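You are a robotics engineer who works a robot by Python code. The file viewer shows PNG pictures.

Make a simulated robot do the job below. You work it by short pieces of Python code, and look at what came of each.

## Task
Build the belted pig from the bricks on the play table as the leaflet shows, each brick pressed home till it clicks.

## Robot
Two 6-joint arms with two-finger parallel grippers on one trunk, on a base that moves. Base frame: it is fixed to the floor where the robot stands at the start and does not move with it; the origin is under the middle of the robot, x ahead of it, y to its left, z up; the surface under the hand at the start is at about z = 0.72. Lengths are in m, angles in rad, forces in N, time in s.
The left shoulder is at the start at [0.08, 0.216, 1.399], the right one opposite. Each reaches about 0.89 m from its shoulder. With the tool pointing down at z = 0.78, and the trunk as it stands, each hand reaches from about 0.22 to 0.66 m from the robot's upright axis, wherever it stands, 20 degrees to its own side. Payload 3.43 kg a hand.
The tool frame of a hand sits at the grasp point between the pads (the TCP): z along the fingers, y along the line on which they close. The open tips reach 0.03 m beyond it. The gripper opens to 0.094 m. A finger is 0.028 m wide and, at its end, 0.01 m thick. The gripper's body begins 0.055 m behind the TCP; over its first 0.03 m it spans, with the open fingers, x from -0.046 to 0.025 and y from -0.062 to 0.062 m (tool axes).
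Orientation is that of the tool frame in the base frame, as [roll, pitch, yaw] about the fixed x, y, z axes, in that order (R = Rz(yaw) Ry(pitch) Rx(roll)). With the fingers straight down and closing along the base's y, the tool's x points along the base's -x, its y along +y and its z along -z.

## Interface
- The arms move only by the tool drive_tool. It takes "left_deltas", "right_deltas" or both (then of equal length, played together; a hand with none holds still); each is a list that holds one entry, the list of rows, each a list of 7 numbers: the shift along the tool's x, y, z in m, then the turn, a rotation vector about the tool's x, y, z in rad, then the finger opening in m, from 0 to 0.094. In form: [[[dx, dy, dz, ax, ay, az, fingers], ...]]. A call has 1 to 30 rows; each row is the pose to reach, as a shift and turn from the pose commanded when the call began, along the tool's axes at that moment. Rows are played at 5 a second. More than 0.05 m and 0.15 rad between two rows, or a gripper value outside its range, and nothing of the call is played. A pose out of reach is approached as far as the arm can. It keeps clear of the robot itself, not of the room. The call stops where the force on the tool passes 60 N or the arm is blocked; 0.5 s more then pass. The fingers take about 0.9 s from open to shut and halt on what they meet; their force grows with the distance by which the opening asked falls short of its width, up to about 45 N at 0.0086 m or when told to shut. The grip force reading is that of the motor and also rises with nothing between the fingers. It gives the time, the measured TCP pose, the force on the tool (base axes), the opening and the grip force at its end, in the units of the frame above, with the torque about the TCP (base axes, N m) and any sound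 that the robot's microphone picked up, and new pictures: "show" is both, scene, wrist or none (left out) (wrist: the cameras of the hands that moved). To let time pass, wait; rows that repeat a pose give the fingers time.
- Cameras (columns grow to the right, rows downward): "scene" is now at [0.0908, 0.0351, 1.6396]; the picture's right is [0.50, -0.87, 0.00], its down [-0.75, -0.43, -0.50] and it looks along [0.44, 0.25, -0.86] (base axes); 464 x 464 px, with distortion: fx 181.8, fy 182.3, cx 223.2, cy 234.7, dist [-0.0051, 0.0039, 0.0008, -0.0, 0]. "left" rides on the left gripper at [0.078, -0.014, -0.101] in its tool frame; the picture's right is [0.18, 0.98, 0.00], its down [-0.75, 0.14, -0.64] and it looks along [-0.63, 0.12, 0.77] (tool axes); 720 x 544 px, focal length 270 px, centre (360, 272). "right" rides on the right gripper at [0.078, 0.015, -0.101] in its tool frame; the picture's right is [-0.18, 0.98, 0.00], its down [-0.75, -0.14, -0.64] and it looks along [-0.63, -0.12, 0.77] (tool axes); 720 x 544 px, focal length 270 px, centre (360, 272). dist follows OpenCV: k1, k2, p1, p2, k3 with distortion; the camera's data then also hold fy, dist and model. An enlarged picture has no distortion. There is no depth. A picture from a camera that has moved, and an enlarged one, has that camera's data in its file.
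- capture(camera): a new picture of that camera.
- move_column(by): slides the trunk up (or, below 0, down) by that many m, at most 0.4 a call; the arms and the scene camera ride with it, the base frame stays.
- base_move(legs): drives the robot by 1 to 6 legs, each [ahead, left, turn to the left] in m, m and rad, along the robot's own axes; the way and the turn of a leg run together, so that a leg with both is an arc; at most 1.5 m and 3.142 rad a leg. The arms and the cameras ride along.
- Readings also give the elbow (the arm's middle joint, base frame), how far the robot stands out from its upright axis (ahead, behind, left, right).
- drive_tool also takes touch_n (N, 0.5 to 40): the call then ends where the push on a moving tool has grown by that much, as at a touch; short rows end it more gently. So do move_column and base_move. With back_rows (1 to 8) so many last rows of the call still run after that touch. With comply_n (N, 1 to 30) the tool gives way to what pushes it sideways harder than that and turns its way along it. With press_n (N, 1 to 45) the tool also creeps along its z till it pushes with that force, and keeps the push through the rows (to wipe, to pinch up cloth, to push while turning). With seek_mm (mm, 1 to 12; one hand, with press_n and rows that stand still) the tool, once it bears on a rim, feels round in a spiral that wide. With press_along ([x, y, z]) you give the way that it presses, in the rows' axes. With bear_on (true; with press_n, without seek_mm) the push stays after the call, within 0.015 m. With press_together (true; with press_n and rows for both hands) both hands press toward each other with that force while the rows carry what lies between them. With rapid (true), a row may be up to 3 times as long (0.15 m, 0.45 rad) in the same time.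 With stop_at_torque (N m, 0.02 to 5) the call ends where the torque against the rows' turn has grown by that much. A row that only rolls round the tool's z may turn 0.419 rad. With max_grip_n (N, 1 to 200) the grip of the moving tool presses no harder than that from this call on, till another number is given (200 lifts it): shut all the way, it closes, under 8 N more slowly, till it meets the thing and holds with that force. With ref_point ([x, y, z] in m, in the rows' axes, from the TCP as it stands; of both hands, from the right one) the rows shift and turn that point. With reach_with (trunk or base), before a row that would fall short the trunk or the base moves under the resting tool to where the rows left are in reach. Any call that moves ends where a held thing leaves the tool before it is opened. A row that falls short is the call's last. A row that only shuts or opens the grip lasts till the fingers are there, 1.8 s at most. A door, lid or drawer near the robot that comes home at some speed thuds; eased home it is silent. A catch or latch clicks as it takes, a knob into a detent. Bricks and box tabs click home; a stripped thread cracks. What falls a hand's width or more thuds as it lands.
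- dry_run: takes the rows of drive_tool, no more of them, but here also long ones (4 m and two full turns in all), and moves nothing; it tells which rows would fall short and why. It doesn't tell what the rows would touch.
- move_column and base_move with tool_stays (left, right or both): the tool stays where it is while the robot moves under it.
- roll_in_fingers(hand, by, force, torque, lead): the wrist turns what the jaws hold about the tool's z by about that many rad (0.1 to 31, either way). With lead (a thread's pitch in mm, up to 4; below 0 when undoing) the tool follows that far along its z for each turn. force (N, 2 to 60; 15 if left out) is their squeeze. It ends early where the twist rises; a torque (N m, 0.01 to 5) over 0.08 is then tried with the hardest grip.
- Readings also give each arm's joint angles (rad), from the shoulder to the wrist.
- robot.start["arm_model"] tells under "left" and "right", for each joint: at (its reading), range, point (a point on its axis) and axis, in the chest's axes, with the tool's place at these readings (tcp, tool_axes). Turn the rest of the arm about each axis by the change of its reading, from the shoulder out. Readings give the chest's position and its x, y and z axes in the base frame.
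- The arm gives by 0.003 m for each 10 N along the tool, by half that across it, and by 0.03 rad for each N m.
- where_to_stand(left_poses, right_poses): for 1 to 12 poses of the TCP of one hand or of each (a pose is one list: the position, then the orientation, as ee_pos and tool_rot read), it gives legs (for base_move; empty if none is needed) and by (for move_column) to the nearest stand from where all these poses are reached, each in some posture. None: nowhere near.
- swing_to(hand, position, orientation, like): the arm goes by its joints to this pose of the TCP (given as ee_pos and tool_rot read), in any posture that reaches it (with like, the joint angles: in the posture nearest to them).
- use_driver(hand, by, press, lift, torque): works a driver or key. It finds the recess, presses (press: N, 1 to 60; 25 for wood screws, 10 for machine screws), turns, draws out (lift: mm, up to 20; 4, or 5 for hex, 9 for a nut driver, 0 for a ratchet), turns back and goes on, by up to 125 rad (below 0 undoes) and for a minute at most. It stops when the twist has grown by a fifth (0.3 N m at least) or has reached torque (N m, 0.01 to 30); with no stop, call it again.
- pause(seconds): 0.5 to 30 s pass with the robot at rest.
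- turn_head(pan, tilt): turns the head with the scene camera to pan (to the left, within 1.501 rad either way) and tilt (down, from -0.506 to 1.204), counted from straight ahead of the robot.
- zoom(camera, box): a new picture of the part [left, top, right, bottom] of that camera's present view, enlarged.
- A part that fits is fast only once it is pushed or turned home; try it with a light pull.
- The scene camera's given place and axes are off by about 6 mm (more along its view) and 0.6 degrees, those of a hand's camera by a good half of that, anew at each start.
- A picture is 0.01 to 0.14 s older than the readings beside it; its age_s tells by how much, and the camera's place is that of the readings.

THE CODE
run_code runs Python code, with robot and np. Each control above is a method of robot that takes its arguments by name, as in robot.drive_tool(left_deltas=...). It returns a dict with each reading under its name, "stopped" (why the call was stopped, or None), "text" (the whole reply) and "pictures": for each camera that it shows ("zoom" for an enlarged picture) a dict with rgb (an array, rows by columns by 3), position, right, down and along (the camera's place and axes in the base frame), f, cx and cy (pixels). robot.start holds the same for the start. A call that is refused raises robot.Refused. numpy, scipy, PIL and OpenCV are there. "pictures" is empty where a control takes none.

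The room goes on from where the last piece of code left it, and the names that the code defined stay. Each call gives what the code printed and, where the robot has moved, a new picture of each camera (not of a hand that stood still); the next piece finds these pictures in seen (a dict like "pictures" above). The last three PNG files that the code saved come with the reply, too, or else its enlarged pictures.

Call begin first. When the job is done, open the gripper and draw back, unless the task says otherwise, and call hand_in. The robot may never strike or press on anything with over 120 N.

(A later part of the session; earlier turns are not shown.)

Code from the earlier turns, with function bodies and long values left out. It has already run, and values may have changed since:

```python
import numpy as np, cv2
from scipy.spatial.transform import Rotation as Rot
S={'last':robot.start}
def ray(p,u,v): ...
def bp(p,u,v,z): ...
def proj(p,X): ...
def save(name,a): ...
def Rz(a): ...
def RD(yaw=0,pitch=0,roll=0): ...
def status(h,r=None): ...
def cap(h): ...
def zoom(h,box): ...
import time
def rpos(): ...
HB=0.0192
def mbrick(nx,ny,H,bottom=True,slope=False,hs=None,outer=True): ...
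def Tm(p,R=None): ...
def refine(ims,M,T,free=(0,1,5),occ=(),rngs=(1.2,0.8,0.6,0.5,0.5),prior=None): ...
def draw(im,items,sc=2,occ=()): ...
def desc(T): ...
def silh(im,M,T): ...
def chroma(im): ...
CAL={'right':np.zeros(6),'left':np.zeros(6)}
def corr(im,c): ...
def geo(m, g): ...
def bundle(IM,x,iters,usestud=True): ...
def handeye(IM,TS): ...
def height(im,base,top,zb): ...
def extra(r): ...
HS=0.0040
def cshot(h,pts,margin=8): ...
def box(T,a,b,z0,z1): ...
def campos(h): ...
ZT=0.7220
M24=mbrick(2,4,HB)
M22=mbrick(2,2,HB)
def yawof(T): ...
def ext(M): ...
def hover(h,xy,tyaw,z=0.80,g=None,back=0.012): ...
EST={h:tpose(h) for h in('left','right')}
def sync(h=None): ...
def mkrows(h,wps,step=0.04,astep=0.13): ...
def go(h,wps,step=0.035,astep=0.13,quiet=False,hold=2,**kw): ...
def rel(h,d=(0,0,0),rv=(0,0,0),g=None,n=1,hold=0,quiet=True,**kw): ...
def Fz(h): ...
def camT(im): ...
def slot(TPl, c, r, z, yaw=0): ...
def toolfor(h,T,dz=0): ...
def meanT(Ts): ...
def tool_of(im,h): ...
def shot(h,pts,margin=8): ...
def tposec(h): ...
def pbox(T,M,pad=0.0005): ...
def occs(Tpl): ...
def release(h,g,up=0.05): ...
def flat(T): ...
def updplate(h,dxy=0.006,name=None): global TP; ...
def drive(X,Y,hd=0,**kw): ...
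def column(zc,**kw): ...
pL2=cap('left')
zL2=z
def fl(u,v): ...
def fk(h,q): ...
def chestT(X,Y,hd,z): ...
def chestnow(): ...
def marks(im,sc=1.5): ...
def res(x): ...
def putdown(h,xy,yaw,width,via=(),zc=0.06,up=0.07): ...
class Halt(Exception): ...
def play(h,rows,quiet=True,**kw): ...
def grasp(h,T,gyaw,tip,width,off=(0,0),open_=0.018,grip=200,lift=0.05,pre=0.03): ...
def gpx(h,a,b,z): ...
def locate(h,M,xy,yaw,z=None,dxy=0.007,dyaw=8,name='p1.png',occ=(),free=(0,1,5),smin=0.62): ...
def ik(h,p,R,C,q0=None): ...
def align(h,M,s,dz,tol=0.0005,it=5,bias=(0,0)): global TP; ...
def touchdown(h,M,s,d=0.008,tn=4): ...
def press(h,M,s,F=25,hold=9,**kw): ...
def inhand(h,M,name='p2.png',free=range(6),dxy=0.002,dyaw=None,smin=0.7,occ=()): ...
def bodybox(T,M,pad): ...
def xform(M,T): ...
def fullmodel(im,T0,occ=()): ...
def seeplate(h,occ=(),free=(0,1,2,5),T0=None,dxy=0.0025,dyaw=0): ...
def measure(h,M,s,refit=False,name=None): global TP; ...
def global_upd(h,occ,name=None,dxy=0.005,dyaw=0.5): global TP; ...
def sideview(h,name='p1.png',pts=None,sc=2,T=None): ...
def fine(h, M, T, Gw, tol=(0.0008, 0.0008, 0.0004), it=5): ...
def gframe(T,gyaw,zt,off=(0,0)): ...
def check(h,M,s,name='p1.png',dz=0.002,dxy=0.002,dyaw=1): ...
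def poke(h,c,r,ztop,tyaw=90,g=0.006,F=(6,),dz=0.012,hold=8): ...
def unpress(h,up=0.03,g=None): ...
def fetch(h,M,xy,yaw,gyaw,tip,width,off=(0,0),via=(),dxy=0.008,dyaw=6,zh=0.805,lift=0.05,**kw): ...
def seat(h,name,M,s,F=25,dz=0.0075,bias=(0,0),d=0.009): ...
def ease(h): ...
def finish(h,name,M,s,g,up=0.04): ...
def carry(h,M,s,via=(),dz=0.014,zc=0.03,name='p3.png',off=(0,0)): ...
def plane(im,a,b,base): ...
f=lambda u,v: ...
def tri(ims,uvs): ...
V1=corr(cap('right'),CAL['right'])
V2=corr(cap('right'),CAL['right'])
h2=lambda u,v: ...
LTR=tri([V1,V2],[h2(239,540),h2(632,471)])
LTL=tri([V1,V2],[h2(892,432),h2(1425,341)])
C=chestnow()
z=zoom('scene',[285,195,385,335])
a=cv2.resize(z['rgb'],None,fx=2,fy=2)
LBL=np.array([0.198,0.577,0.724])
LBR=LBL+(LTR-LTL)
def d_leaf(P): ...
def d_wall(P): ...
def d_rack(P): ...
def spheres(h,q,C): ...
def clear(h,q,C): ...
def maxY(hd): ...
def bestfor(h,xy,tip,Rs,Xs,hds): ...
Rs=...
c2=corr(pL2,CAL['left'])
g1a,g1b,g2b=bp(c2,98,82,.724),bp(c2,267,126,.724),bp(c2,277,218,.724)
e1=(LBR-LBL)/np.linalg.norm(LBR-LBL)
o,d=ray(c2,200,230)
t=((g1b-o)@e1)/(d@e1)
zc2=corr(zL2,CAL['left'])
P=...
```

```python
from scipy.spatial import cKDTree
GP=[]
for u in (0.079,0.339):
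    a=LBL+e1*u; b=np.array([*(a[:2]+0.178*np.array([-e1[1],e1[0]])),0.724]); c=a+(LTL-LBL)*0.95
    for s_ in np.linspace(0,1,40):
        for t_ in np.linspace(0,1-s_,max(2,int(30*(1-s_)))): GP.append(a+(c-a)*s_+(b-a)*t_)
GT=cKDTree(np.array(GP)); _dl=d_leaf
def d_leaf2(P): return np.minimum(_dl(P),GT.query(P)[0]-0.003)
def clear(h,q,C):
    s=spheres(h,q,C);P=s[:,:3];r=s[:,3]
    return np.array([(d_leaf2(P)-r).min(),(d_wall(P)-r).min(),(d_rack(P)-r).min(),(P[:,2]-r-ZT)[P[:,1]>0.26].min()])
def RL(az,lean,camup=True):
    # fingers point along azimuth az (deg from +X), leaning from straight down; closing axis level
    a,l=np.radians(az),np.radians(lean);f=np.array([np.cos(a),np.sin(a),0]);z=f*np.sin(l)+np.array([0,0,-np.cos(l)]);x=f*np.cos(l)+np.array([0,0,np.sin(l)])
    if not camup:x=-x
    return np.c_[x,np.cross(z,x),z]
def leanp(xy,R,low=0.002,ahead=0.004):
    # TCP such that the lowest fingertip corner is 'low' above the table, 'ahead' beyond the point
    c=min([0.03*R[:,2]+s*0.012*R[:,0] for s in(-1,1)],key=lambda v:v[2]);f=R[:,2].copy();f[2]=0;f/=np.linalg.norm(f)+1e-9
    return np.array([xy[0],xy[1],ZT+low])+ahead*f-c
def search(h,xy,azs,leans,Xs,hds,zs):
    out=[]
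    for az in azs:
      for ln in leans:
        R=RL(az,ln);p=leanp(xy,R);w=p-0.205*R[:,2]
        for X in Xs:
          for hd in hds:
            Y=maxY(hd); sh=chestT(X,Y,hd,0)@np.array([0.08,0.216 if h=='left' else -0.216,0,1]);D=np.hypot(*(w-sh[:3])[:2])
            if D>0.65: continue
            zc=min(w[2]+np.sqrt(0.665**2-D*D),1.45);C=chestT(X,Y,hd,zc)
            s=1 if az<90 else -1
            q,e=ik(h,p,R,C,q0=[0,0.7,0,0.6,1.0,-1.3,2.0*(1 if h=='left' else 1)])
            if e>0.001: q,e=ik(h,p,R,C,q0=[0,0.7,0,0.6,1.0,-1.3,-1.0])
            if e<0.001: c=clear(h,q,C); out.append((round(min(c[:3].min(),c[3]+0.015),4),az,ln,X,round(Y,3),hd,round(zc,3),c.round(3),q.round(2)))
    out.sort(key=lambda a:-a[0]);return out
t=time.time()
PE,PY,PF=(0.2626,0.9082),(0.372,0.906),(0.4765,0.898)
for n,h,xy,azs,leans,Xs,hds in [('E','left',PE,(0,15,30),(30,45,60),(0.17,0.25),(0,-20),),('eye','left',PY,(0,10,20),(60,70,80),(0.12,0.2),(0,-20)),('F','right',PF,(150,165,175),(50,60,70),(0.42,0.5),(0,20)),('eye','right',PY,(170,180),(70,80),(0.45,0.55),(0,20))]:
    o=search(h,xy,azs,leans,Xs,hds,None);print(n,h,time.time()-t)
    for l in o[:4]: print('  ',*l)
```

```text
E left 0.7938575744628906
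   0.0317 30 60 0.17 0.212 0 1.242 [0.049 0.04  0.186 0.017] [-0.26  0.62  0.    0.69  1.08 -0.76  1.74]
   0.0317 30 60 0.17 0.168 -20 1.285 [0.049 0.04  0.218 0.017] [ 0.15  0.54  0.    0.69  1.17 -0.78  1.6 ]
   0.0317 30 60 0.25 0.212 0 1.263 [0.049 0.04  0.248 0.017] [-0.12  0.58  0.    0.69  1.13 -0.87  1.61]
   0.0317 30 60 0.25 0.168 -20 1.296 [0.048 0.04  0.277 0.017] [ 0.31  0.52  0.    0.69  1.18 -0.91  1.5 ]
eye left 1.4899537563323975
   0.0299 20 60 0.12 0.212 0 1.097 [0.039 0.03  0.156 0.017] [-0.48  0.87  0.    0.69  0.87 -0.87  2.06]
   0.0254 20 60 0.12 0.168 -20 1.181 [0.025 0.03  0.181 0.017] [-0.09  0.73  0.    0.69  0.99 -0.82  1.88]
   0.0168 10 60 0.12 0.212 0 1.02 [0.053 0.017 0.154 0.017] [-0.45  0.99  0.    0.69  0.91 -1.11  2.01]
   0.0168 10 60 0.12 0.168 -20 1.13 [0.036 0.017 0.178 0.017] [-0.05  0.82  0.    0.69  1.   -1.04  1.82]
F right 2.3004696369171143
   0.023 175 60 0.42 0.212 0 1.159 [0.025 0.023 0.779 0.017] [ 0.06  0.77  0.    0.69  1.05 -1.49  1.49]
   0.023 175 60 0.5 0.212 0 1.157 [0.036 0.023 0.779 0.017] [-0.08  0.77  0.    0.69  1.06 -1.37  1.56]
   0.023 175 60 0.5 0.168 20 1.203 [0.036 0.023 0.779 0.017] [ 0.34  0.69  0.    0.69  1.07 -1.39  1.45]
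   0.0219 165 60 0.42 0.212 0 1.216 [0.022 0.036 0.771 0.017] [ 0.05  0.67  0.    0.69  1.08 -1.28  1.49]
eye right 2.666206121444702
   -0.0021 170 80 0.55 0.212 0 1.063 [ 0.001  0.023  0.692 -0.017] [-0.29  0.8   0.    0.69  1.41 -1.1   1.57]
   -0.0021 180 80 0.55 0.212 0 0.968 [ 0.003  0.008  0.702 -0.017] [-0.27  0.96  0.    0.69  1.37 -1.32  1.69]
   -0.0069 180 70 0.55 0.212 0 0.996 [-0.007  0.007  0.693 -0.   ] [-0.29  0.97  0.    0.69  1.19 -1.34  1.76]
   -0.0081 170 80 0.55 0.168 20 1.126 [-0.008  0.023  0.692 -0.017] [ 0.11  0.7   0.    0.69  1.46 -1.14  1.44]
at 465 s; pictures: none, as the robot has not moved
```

```python
def baseok(X,Y,hd):
    W=np.array([[0.217,0.125,0],[-0.217,0.125,0],[0,-0.25,0]])@Rz(hd).T+[X,Y,0]
    d=lambda c:np.linalg.norm(W[:,:2]-c,axis=1).min()
    return min(d([-0.19,0.345])-0.19,d([0.84,0.345])-0.19,d([0.77,-0.2])-0.30,0.9-W[:,0].max()-0.16)
def search(h,xy,azs,leans,Xs,hds,Ymax=0.19):
    out=[]
    for az in azs:
      for ln in leans:
        R=RL(az,ln);p=leanp(xy,R);w=p-0.205*R[:,2]
        for X in Xs:
          for hd in hds:
            Y=min(maxY(hd),Ymax)
            if baseok(X,Y,hd)<0: continue
            sh=chestT(X,Y,hd,0)@np.array([0.08,0.216 if h=='left' else -0.216,0,1]);D=np.hypot(*(w-sh[:3])[:2])
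            if D>0.65: continue
            zc=min(w[2]+np.sqrt(0.665**2-D*D),1.45);C=chestT(X,Y,hd,zc)
            if zc<1.13: continue
            q,e=ik(h,p,R,C,q0=[0,0.7,0,0.6,1.0,-1.3,1.7])
            if e<0.001: c=clear(h,q,C); out.append((round(min(c[:3].min(),c[3]+0.015),4),az,ln,X,round(Y,3),hd,round(zc,3),c.round(3),q.round(2)))
    out.sort(key=lambda a:-a[0]);return out
for n,h,xy,azs,leans,Xs,hds in [('E','left',PE,(45,),(35,45,55),(0.14,0.2,0.25),(0,-15,-30),),('E','left',PE,(55,),(35,45,55,62),(0.14,0.2,0.25),(0,-15,-30),),('eye','left',PY,(12,16,20,24),(55,60,65),(0.1,0.14,0.18,0.22),(0,-10,-20,-30,-40)),('F','right',PF,(150,),(50,55,60,65),(0.42,0.46,0.5),(-10,0,10,20)),('F','right',PF,(160,),(50,55,60,65),(0.42,0.46,0.5),(-10,0,10,20))]:
    o=search(h,xy,azs,leans,Xs,hds);print(n,h)
    for l in o[:4]: print('  ',*l)
```

```text
E left
   0.0267 45 55 0.14 0.151 -30 1.336 [0.027 0.057 0.227 0.025] [ 0.22  0.47  0.    0.69  1.02 -0.46  1.88]
   0.0267 45 55 0.2 0.177 -15 1.324 [0.027 0.057 0.242 0.025] [ 0.01  0.5   0.    0.69  1.   -0.52  1.88]
   0.0234 45 55 0.25 0.19 0 1.284 [0.023 0.057 0.261 0.025] [-0.19  0.57  0.    0.69  0.93 -0.61  1.94]
   0.0195 45 55 0.2 0.151 -30 1.35 [0.02  0.057 0.273 0.025] [ 0.35  0.44  0.    0.69  1.11 -0.55  1.71]
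E left
   0.0096 55 62 0.14 0.151 -30 1.338 [0.01  0.078 0.23  0.013] [ 0.17  0.41  0.    0.69  1.42 -0.23  1.6 ]
   0.0096 55 62 0.2 0.177 -15 1.328 [0.01  0.078 0.245 0.013] [-0.04  0.44  0.    0.69  1.35 -0.28  1.65]
   0.0096 55 62 0.25 0.19 0 1.295 [0.01  0.078 0.266 0.013] [-0.24  0.51  0.    0.69  1.17 -0.36  1.81]
   0.0081 55 55 0.14 0.151 -30 1.347 [0.008 0.07  0.234 0.025] [ 0.16  0.45  0.    0.69  0.82 -0.27  2.19]
eye left
   0.0234 16 65 0.1 0.139 -40 1.215 [0.027 0.026 0.212 0.008] [ 0.34  0.64  0.    0.69  1.2  -0.9   1.6 ]
   0.0234 16 65 0.14 0.151 -30 1.204 [0.024 0.026 0.219 0.008] [ 0.19  0.66  0.    0.69  1.19 -0.92  1.62]
   0.0221 20 65 0.1 0.139 -40 1.23 [0.022 0.032 0.215 0.008] [ 0.33  0.61  0.    0.69  1.22 -0.81  1.61]
   0.0204 12 65 0.1 0.139 -40 1.198 [0.028 0.02  0.209 0.008] [ 0.36  0.67  0.    0.69  1.19 -0.99  1.6 ]
F right
   0.0027 150 60 0.42 0.188 -10 1.191 [0.003 0.057 0.752 0.017] [-0.18  0.71  0.    0.69  1.06 -1.03  1.69]
   0.0027 150 60 0.42 0.19 0 1.252 [0.003 0.057 0.752 0.017] [ 0.02  0.6   0.    0.69  1.12 -1.    1.57]
   0.0027 150 60 0.42 0.188 10 1.293 [0.003 0.057 0.752 0.017] [ 0.23  0.52  0.    0.69  1.17 -0.99  1.46]
   0.0021 150 65 0.42 0.188 -10 1.182 [0.002 0.06  0.757 0.008] [-0.16  0.7   0.    0.69  1.17 -1.03  1.62]
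F right
   0.017 160 65 0.42 0.19 0 1.194 [0.017 0.045 0.77  0.008] [ 0.06  0.68  0.    0.69  1.18 -1.22  1.5 ]
   0.017 160 65 0.42 0.188 10 1.241 [0.017 0.045 0.77  0.008] [ 0.27  0.59  0.    0.69  1.2  -1.22  1.4 ]
   0.0149 160 60 0.42 0.188 -10 1.133 [0.015 0.043 0.765 0.017] [-0.15  0.81  0.    0.69  1.04 -1.25  1.68]
   0.0149 160 60 0.42 0.19 0 1.207 [0.015 0.043 0.765 0.017] [ 0.04  0.69  0.    0.69  1.08 -1.21  1.55]
at 465 s; pictures: none, as the robot has not moved
```

```python
def qpath(h,qt,dq=0.08):
    q0=np.array(S['last'][h+'_joint angles']);qt=np.array(qt,float);n=int(np.ceil(np.abs(qt-q0).max()/dq))
    return [q0+(qt-q0)*i/n for i in range(1,n+1)],q0
def goq(h,qt,run=True):
    qs,q0=qpath(h,qt);C=chestnow();print('min clearance leaf/wall/rack/table',np.min([clear(h,q,C) for q in qs],0))
    B=Tm(*EST[h])@np.linalg.inv(fk(h,q0)[1]);W=[B@fk(h,q)[1] for q in qs];W=[(T[:3,3],T[:3,:3]) for T in W]
    if not run: return W
    for i in range(0,len(W),12): go(h,W[i:i+12],step=0.045,astep=0.14,quiet=(i+12<len(W)),hold=0 if i+12<len(W) else 2)
QPR=[0.15,0.9,0,2.0,0,-0.7,0]
goq('right',QPR)
go('left',[([-0.15,0.36,0.88],RD(10),0.094),([-0.085,0.44,0.82],RD(-19+90))],quiet=True)
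Tk,im=locate('left',M24,(-0.083,0.443),-19,dxy=0.008,dyaw=6)
grasp('left',Tk,90,0.005,0.064,lift=0.04); inhand('left',M24,name=None)
STG={}
STG['black1']=putdown('left',(0.085,0.40),-90,0.064,zc=0.04,up=0.06)
```

```text
min clearance leaf/wall/rack/table [0.2371 0.2787 0.6581 0.2425]
right p=[0.5072 0.6955 1.5801] yaw/pitch/roll=171.46,53.69,179.54 F=[-0.1647  0.378   0.7   ] gap=0.0939 grip=0.0 q=[0.159, 0.906, 0.0, 2.0, 0.002, -0.702, 0.003] 
located mm [-81.41 442.84 721.14] rpy [  0.     0.   -21.01] score 0.92/0.94 n 398 rms 0.142
left p=[-0.0836  0.4442  0.7592] yaw/pitch/roll=68.85,-0.11,-0.03 F=[0.3597 0.0244 1.6   ] gap=0.0621 grip=45.0 q=[0.206, -0.07, 0.0, 1.677, 0.002, -1.607, 0.997] 
left p=[-0.0827  0.4436  0.7974] yaw/pitch/roll=68.90,-0.11,-0.03 F=[0.1768 0.2622 0.    ] gap=0.0621 grip=45.1 q=[0.202, -0.07, 0.0, 1.799, 0.0, -1.731, 1.0] 
in hand mm [-80.06 441.79 760.99] rpy [ -0.15  -0.38 -21.09] | in tool [ 1.07  0.84 36.82] yaw -0.03 score 0.83/0.84 n 356 rms 0.151
left p=[0.0881 0.4004 0.7592] yaw/pitch/roll=0.09,0.17,-0.26 F=[ 1.0061 -0.4877  0.8   ] gap=0.0621 grip=45.2 q=[-0.347, -0.157, 0.0, 1.763, 0.003, -1.602, 0.349] stopped in row 9 (left hand): the force on the tool changed by as much as was asked; the commanded pose now lies on the row's line, as far along as the tool got
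at 489 s; pictures: scene, right, left, p1.png
```

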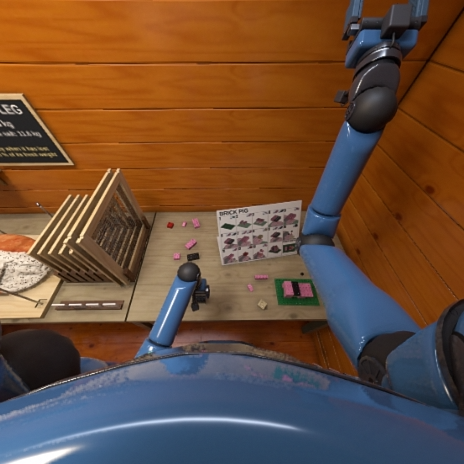

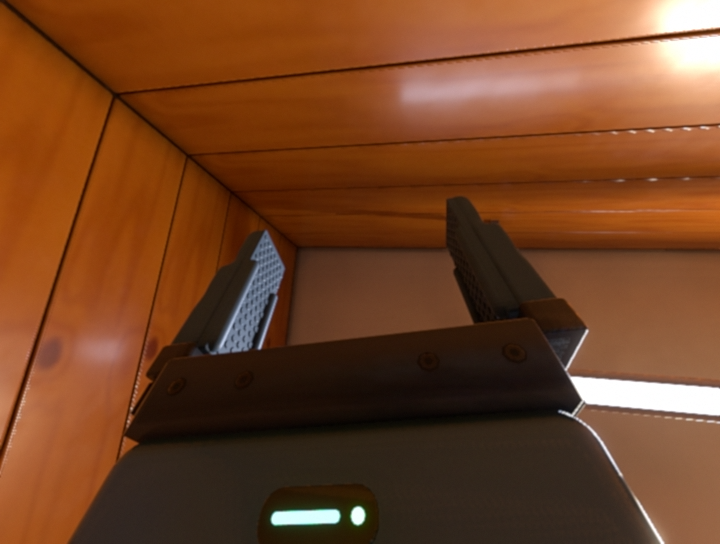

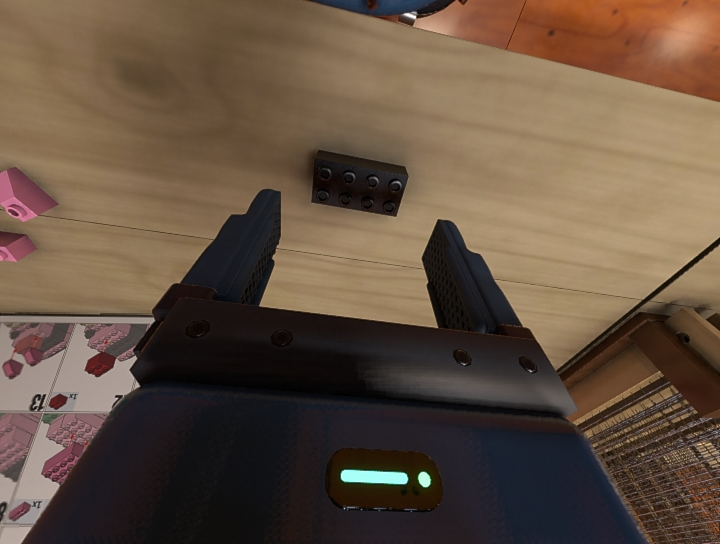

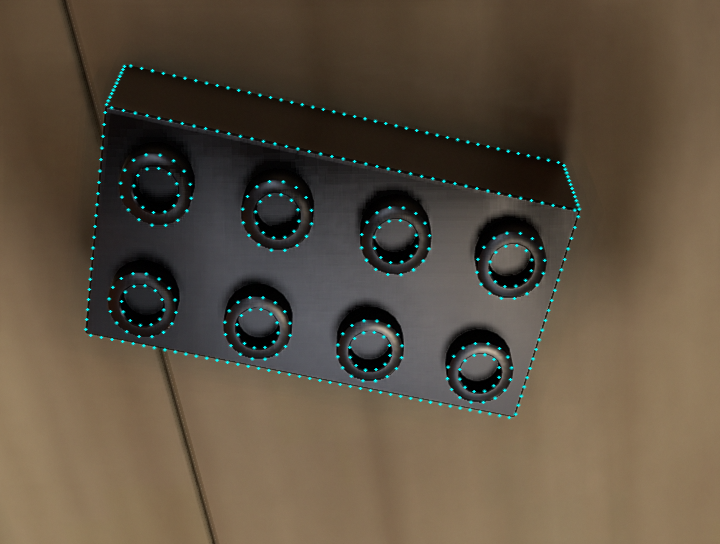

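```python
CAL['left'][0]-=0.75
fetch('left',M24,(0.037,0.62),-80,90,0.005,0.064,lift=0.04)
STG['black2']=putdown('left',(0.085,0.46),-90,0.064,zc=0.04,up=0.06)
go('left',[([-0.03,0.50,0.87],RD(20))])
drive(0.20,0.165,-15); print(status('left'))
```

```text
located mm [ 36.56 626.15 720.48] rpy [  0.     0.   -78.19] score 0.78/0.87 n 398 rms 0.124
left p=[0.0365 0.6274 0.7565] yaw/pitch/roll=11.89,-0.11,-0.15 F=[-0.0183 -0.1402  0.3   ] gap=0.0625 grip=45.0 q=[-0.101, 0.492, 0.0, 0.909, 0.002, -1.405, 0.309] 
left p=[0.0367 0.6264 0.7955] yaw/pitch/roll=11.89,-0.11,-0.15 F=[ 0.6829 -0.2316  0.    ] gap=0.0625 grip=45.1 q=[-0.101, 0.457, 0.0, 1.093, 0.002, -1.553, 0.309] 
in hand mm [ 35.84 626.45 762.13] rpy [  0.01  -1.11 -78.63] | in tool [-0.09  0.1  34.48] yaw 0.48 score 0.83/0.84 n 357 rms 0.136
left p=[0.0835 0.4598 0.7562] yaw/pitch/roll=0.49,0.92,-0.03 F=[ 0.2439 -0.317   0.4   ] gap=0.0625 grip=45.8 q=[-0.288, -0.01, 0.0, 1.607, -0.003, -1.581, 0.298] stopped in row 9 (left hand): the force on the tool changed by as much as was asked; the commanded pose now lies on the row's line, as far along as the tool got
left p=[-0.032   0.5008  0.8708] yaw/pitch/roll=19.97,0.06,-0.26 F=[0.1158 0.3414 0.    ] gap=0.0823 grip=0.1 q=[0.049, 0.098, 0.0, 1.84, 0.005, -1.936, 0.302] 
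base [  0.2014   0.1531 -15.0688] 
left p=[0.0945 0.6616 0.8699] yaw/pitch/roll=4.96,-0.06,-0.21 F=[ 0.689  -0.7316 -0.7   ] gap=0.0823 grip=0.1 q=[0.047, 0.098, 0.0, 1.838, 0.005, -1.936, 0.302]
at 510 s; pictures: scene, right, left, p1.png, p2.png
```

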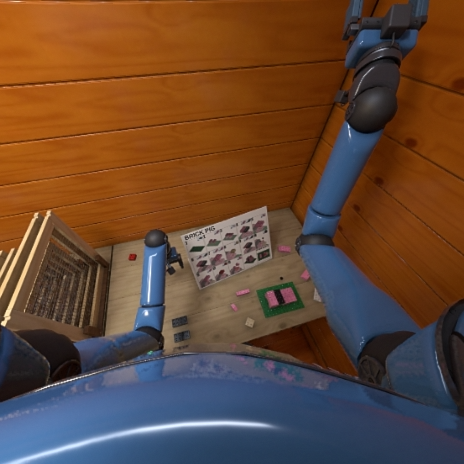

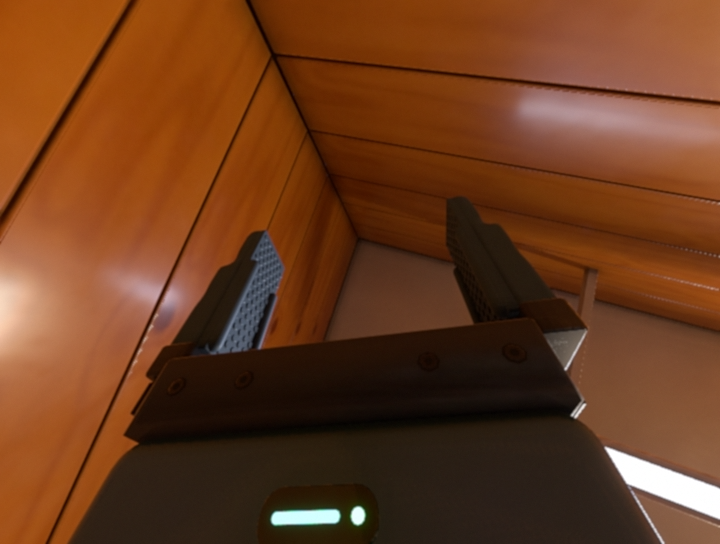

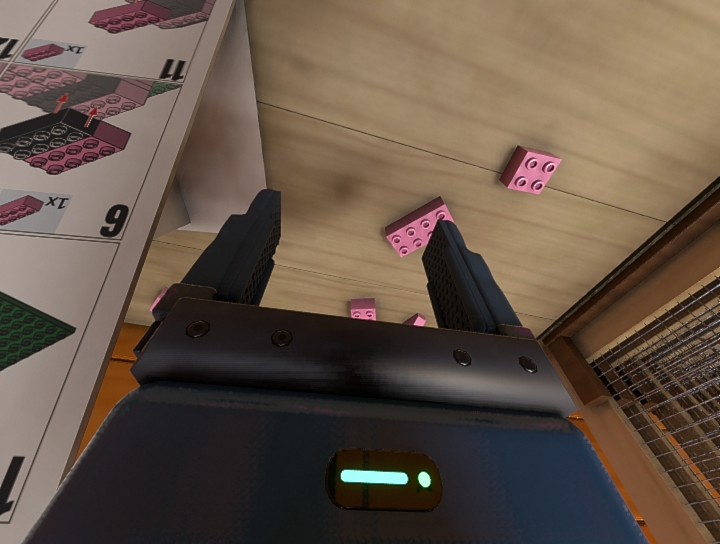

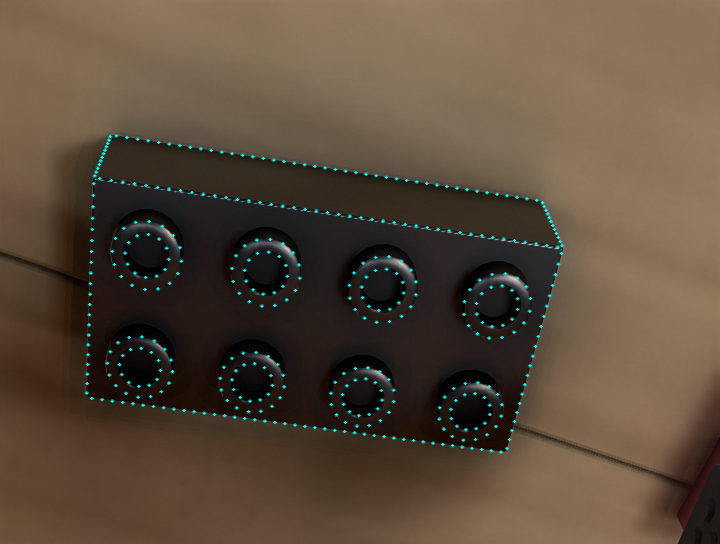

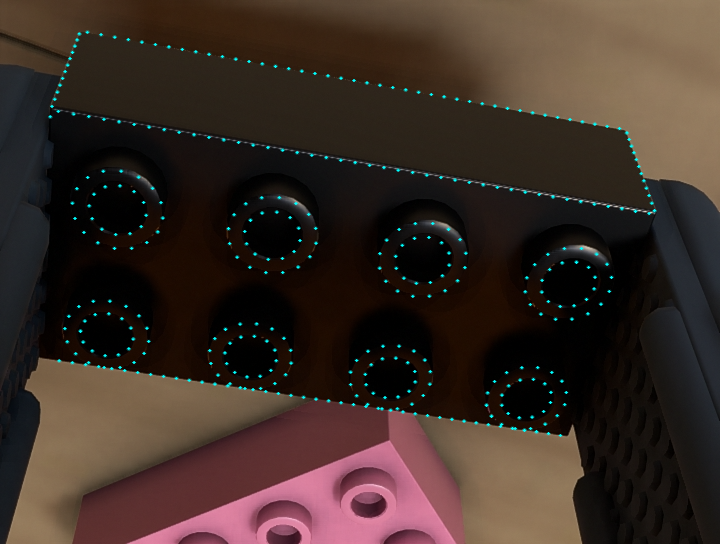

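```python
MINC=[0.010]
def rowsclear(h,rows):
    p0,R0_=EST[h];C=chestnow();q=np.array(S['last'][h+'_joint angles']);cs=[];now=clear(h,q,C)
    for r in rows:
        q,e=ik(h,p0+R0_@np.array(r[:3]),R0_@Rot.from_rotvec(r[3:6]).as_matrix(),C,q);cs.append(clear(h,q,C))
    return np.min(cs,0),now
def go(h,wps,step=0.035,astep=0.13,quiet=False,hold=2,**kw):
    rows,g=mkrows(h,wps,step,astep)
    if len(rows)>30: raise ValueError('too many rows %d'%len(rows))
    c,now=rowsclear(h,rows)
    if (c[:3]<np.minimum(MINC[0],now[:3]-0.002)).any() or c[3]<0.004: raise Halt('clearance '+str(c))
    rows+= [rows[-1]]*min(hold,30-len(rows))
    return play(h,rows,quiet,**kw)
_drive=drive
def drive(X,Y,hd=0,**kw):
    x,y,a=rpos();z=S['last']['chest position'][2]
    path=[(x+(X-x)*t,y+(Y-y)*t,a) for t in np.linspace(0,1,8)]+[(X,Y,a+(hd-a)*t) for t in np.linspace(0,1,8)]
    for h in('left','right'):
        c=np.min([clear(h,np.array(S['last'][h+'_joint angles']),chestT(*b,z)) for b in path],0);print(h,'clearance on the way',c)
        if c[:3].min()<0.02: raise Halt('drive clearance')
    return _drive(X,Y,hd,**kw)
print(clear('left',np.array(S['last']['left_joint angles']),chestnow()))
go('left',[([0.02,0.66,0.85],None)],quiet=True)
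fetch('left',M24,(0.0153,0.708),-40.4,90,0.005,0.064,lift=0.04,dxy=0.004,dyaw=2)
STG['B']=putdown('left',(0.20,0.46),-90,0.064,zc=0.04,up=0.05,via=[([0.03,0.56,0.80],RD(20))])
```

```text
[0.0172 0.2584 0.2396 0.2009]
located mm [ 16.02 708.04 721.52] rpy [  0.     0.   -40.53] score 0.90/0.92 n 402 rms 0.077
left p=[0.0157 0.7057 0.7557] yaw/pitch/roll=49.31,-0.06,0.03 F=[ 0.0854 -0.439   0.9   ] gap=0.0626 grip=44.3 q=[0.251, 0.183, 0.0, 1.368, 0.0, -1.552, 0.869] 
left p=[0.0167 0.7071 0.7966] yaw/pitch/roll=49.31,-0.06,0.03 F=[-0.1037  0.2987 -0.2   ] gap=0.0626 grip=44.7 q=[0.25, 0.175, 0.0, 1.51, 0.0, -1.682, 0.871] 
in hand mm [ 18.21 707.33 762.17] rpy [  0.24  -0.1  -40.73] | in tool [-0.43 -0.05 33.4 ] yaw -0.03 score 0.85/0.88 n 367 rms 0.104
left p=[0.1982 0.4589 0.7563] yaw/pitch/roll=0.03,0.00,0.21 F=[-1.0426  0.2072  1.4   ] gap=0.0626 grip=45.3 q=[-0.572, -0.279, 0.0, 1.859, -0.002, -1.583, 0.833] stopped in row 9 (left hand): the force on the tool changed by as much as was asked; the commanded pose now lies on the row's line, as far along as the tool got
at 528 s; pictures: scene, left, p1.png, p2.png
```

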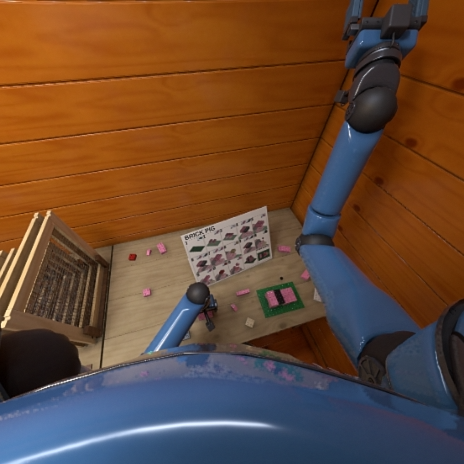

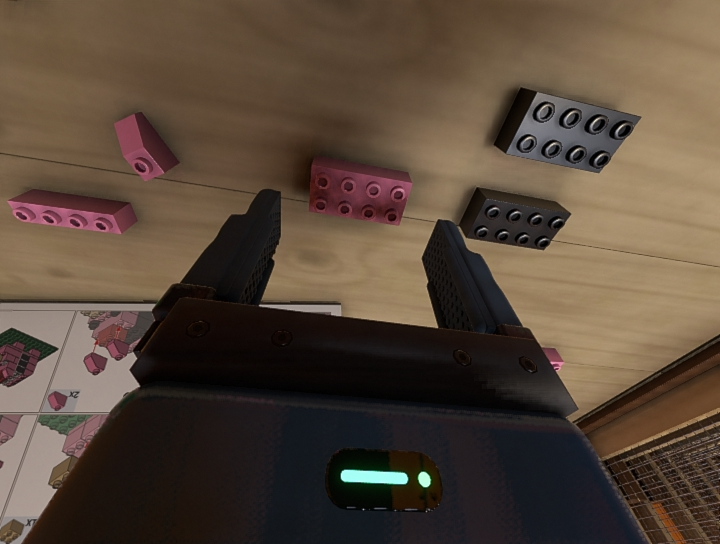

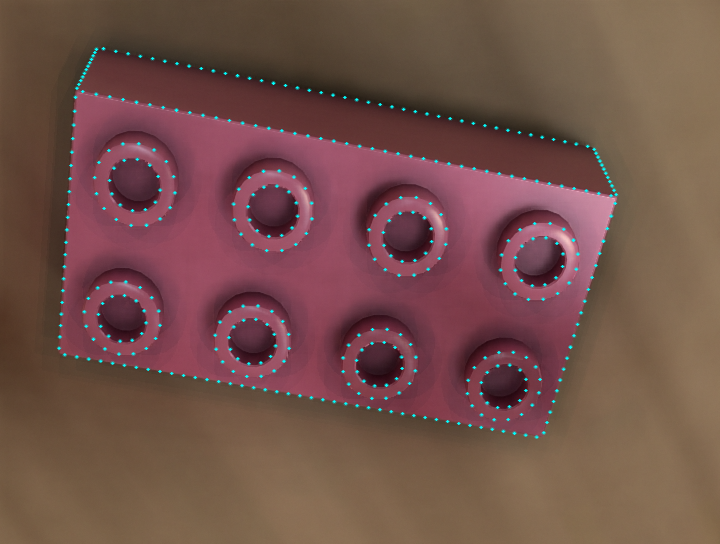

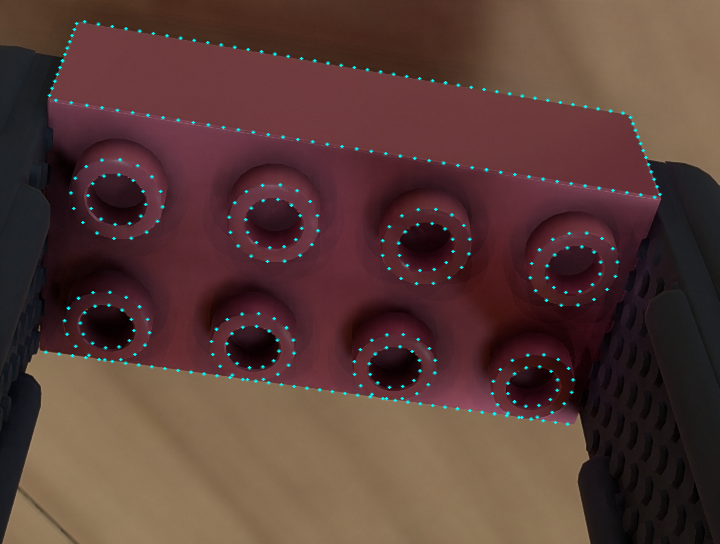

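```python
go('left',[([0.04,0.58,0.84],RD(20)),([0.02,0.76,0.89],RD(20))],quiet=True)
column(1.28)
fetch('left',M24,(0.031,0.864),17,90,0.005,0.064,lift=0.04,dxy=0.009,dyaw=6,via=[([0.02,0.78,0.815],RD(90))])
go('left',[([0.02,0.66,0.80],RD(30))],quiet=True)
column(1.35)
STG['A']=putdown('left',(0.20,0.52),-90,0.064,zc=0.04,up=0.05,via=[([0.04,0.55,0.82],RD(10))])
go('left',[([0.03,0.58,0.84],RD(0)),([-0.02,0.76,0.89],RD(0))],quiet=True)
column(1.28)
go('left',[([-0.08,0.86,0.81],RD(0))])
```

```text
chest 1.2807 
located mm [ 29.9  863.32 721.25] rpy [ 0.    0.   18.91] score 0.87/0.91 n 400 rms 0.116
left p=[0.0298 0.8642 0.7565] yaw/pitch/roll=109.01,-0.11,0.03 F=[-1.3352 -0.3964  1.2   ] gap=0.0623 grip=45.2 q=[0.23, 0.714, 0.0, 0.759, 0.003, -1.475, 1.934] 
left p=[0.0304 0.8649 0.7977] yaw/pitch/roll=109.01,-0.11,0.03 F=[-0.0671  0.5792 -0.8   ] gap=0.0623 grip=45.0 q=[0.23, 0.688, 0.0, 0.932, 0.003, -1.62, 1.936] 
in hand mm [ 29.04 865.9  761.35] rpy [ 0.04 -0.39 18.51] | in tool [-1.84  0.   35.72] yaw 0.59 score 0.93/0.94 n 344 rms 0.108
chest 1.3486 
left p=[0.2007 0.5176 0.7569] yaw/pitch/roll=0.78,0.11,0.15 F=[-0.6096 -0.8476  1.2   ] gap=0.0623 grip=44.6 q=[-0.431, -0.159, 0.0, 1.78, -0.003, -1.623, 0.705] stopped in row 9 (left hand): the force on the tool changed by as much as was asked; the commanded pose now lies on the row's line, as far along as the tool got
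chest 1.279 
left p=[-0.0805  0.858   0.8103] yaw/pitch/roll=0.21,-0.29,0.21 F=[-0.3474 -1.0243  0.6   ] gap=0.0822 grip=0.0 q=[0.422, 0.689, 0.0, 0.974, -0.005, -1.667, -0.159]
at 563 s; pictures: scene, right, left, p1.png, p2.png
```

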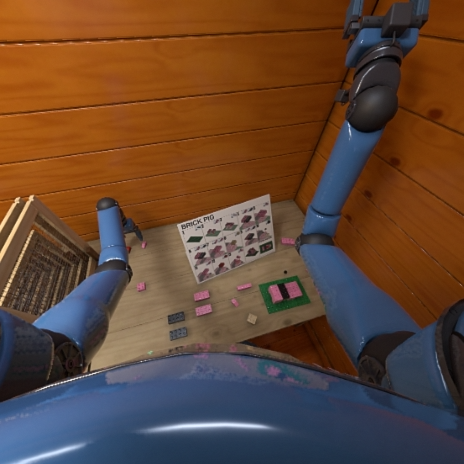

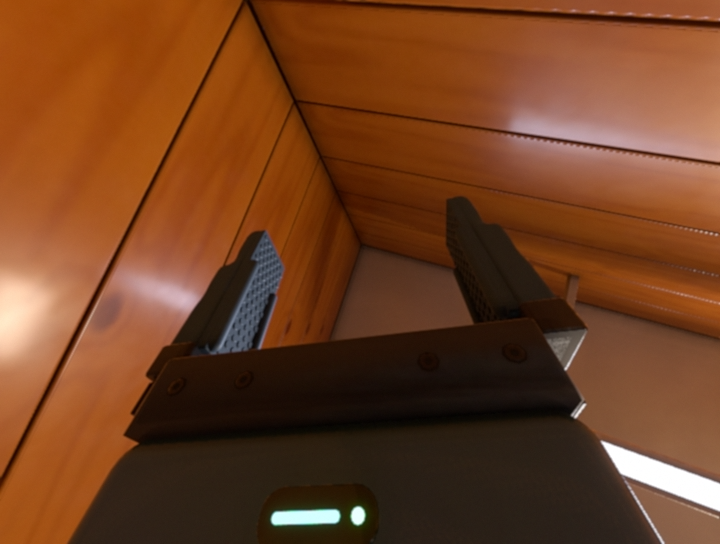

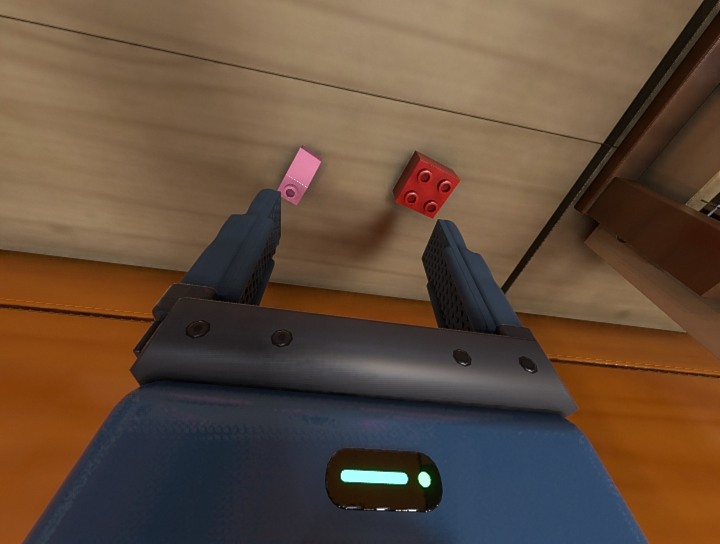

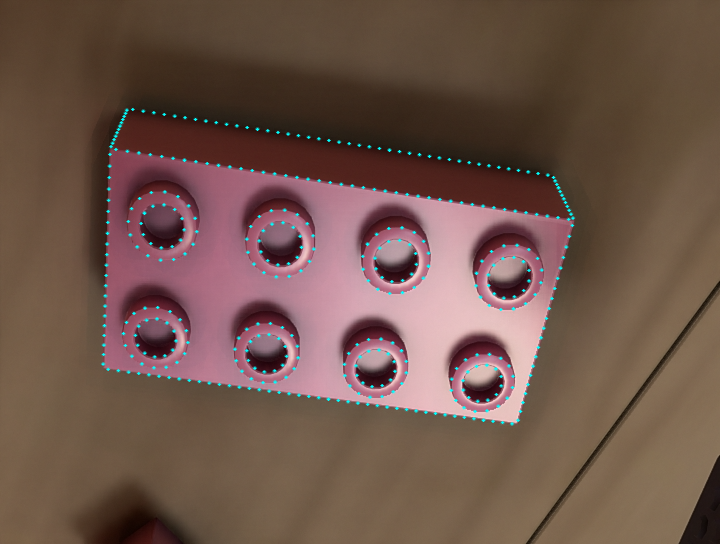

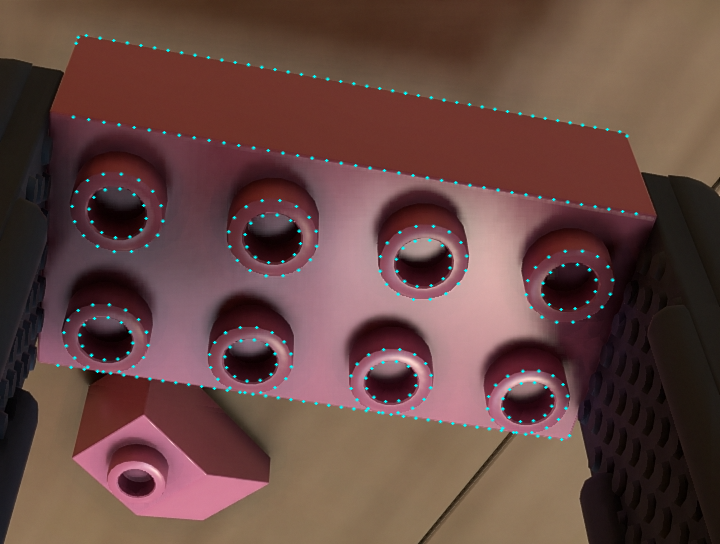

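```python
LIP=0.0064
MS12=mbrick(2,1,HB,slope=True); MS24=mbrick(2,4,HB,slope=True)
im=corr(cap('left'),CAL['left'])
a=bp(im,289,190,ZT+HB+HS); b=bp(im,311,151,ZT+LIP); ya=np.degrees(np.arctan2(*(b-a)[[1,0]])); xy=(a+(b-a)/3)[:2]; print(xy,ya)
xr,yr=gpx('left',(411,198),(446,186),HB+HS); print(xr,yr)
Tr,im=locate('left',M22,xr,yr+45,dxy=0.004,dyaw=6,name='p2.png')
go('left',[([xy[0],xy[1]+0.01,0.80],RD(ya+90),0.06)],quiet=True)
Ts_,im=locate('left',MS12,xy,ya,dxy=0.004,dyaw=6)
```

```text
[-0.04    0.8543] -116.20439795347494
[-0.1265  0.8466] -148.9128716290656
located mm [-127.27  848.03  721.23] rpy [   0.      0.   -104.87] score 0.85/0.93 n 269 rms 0.080
located mm [-41.24 856.97 721.  ] rpy [   0.      0.   -114.92] score 0.85/0.94 n 122 rms 0.107
at 564 s; pictures: scene, left, p2.png, p1.png
```

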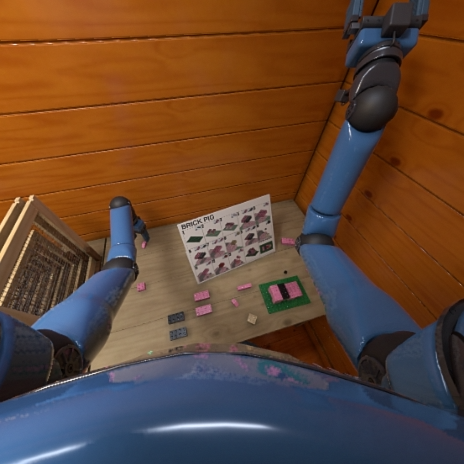

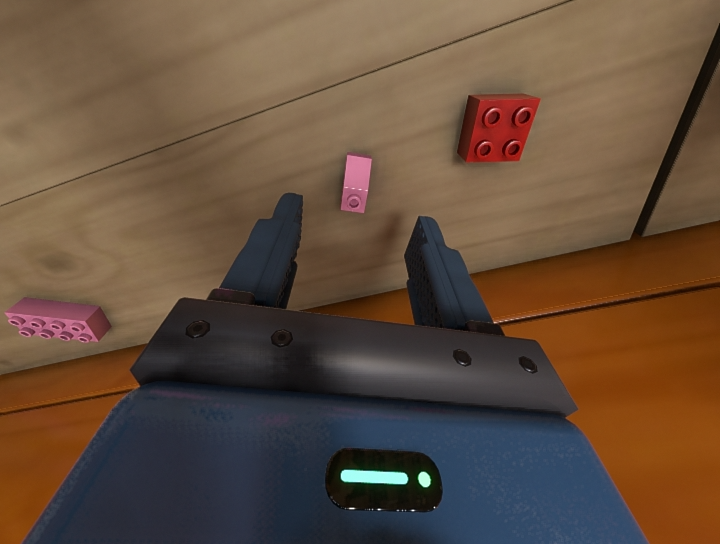

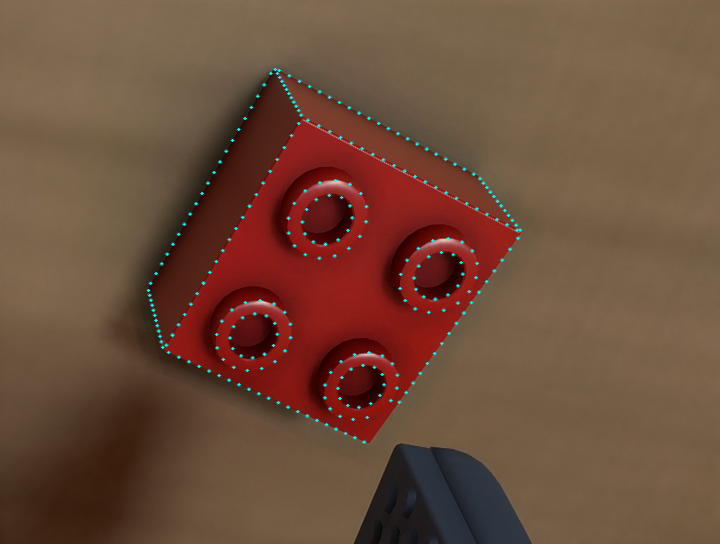

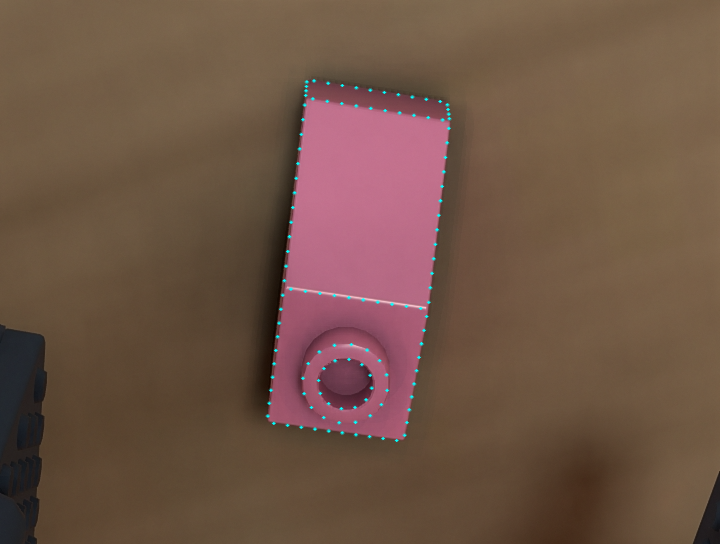

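```python
grasp('left',Ts_,90,0.003,0.016,off=(-0.002,0),lift=0.04,grip=30); inhand('left',MS12,name=None,smin=0.5)
go('left',[([0.0,0.66,0.80],RD(30))],quiet=True)
column(1.35)
STG['slope2']=putdown('left',(0.305,0.53),0,0.016,zc=0.04,up=0.05,via=[([0.04,0.55,0.83],RD(50)),([0.2,0.52,0.81],RD(85))])
go('left',[([0.2,0.52,0.82],RD(70)),([0.03,0.58,0.84],RD(20)),([-0.08,0.76,0.89],RD(0))],quiet=True)
column(1.28)
fetch('left',M22,Tr[:2,3],yawof(Tr),90,0.005,0.032,lift=0.04,dxy=0.003,dyaw=2)
go('left',[([-0.02,0.66,0.80],RD(0))],quiet=True)
column(1.35)
STG['red']=putdown('left',(0.085,0.525),-90,0.032,zc=0.04,up=0.05)
```

```text
left p=[-0.0403  0.859   0.7554] yaw/pitch/roll=-24.89,0.17,0.03 F=[-1.0975 -0.2135  0.1   ] gap=0.0148 grip=26.4 q=[0.353, 0.688, 0.0, 0.803, 0.0, -1.487, -0.527] 
left p=[-0.0397  0.8589  0.7947] yaw/pitch/roll=-24.89,0.17,0.03 F=[0.0914 0.7012 0.7   ] gap=0.0148 grip=25.8 q=[0.353, 0.667, 0.0, 0.967, 0.0, -1.628, -0.525] 
in hand mm [-40.31 857.74 761.02] rpy [   0.34   -0.52 -115.41] | in tool [ 2.04  0.03 33.57] yaw 0.47 score 0.82/0.83 n 71 rms 0.105
chest 1.3498 
left p=[0.3034 0.5288 0.7548] yaw/pitch/roll=90.22,0.63,0.44 F=[0.256  0.3232 0.6   ] gap=0.0148 grip=26.2 q=[-0.621, 0.072, 0.0, 1.522, -0.003, -1.606, 2.456] stopped in row 10 (left hand): the force on the tool changed by as much as was asked; the commanded pose now lies on the row's line, as far along as the tool got
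chest 1.2784 
located mm [-127.65  847.63  720.74] rpy [   0.      0.   -104.76] score 0.89/0.95 n 241 rms 0.075
left p=[-0.1277  0.8496  0.7575] yaw/pitch/roll=-14.86,0.00,-0.09 F=[-0.4451  0.4146  1.1   ] gap=0.0303 grip=45.0 q=[0.508, 0.721, 0.0, 0.75, 0.0, -1.473, -0.506] 
left p=[-0.1289  0.8491  0.7968] yaw/pitch/roll=-14.86,0.00,-0.21 F=[-0.4634  0.2743  0.2   ] gap=0.0303 grip=45.5 q=[0.508, 0.691, 0.0, 0.929, 0.002, -1.623, -0.506] 
in hand mm [-128.63  848.74  761.45] rpy [   0.14   -0.7  -105.09] | in tool [ 0.76  0.11 35.54] yaw 0.29 score 0.90/0.91 n 196 rms 0.121
chest 1.3512 
left p=[0.0848 0.5241 0.7577] yaw/pitch/roll=0.38,0.57,-0.09 F=[ 0.2256 -0.4573  1.3   ] gap=0.0303 grip=45.1 q=[-0.038, -0.3, 0.0, 1.887, 0.0, -1.578, 0.305] stopped in row 11 (left hand): the force on the tool changed by as much as was asked; the commanded pose now lies on the row's line, as far along as the tool got
at 612 s; pictures: scene, right, left, p1.png, p2.png
```

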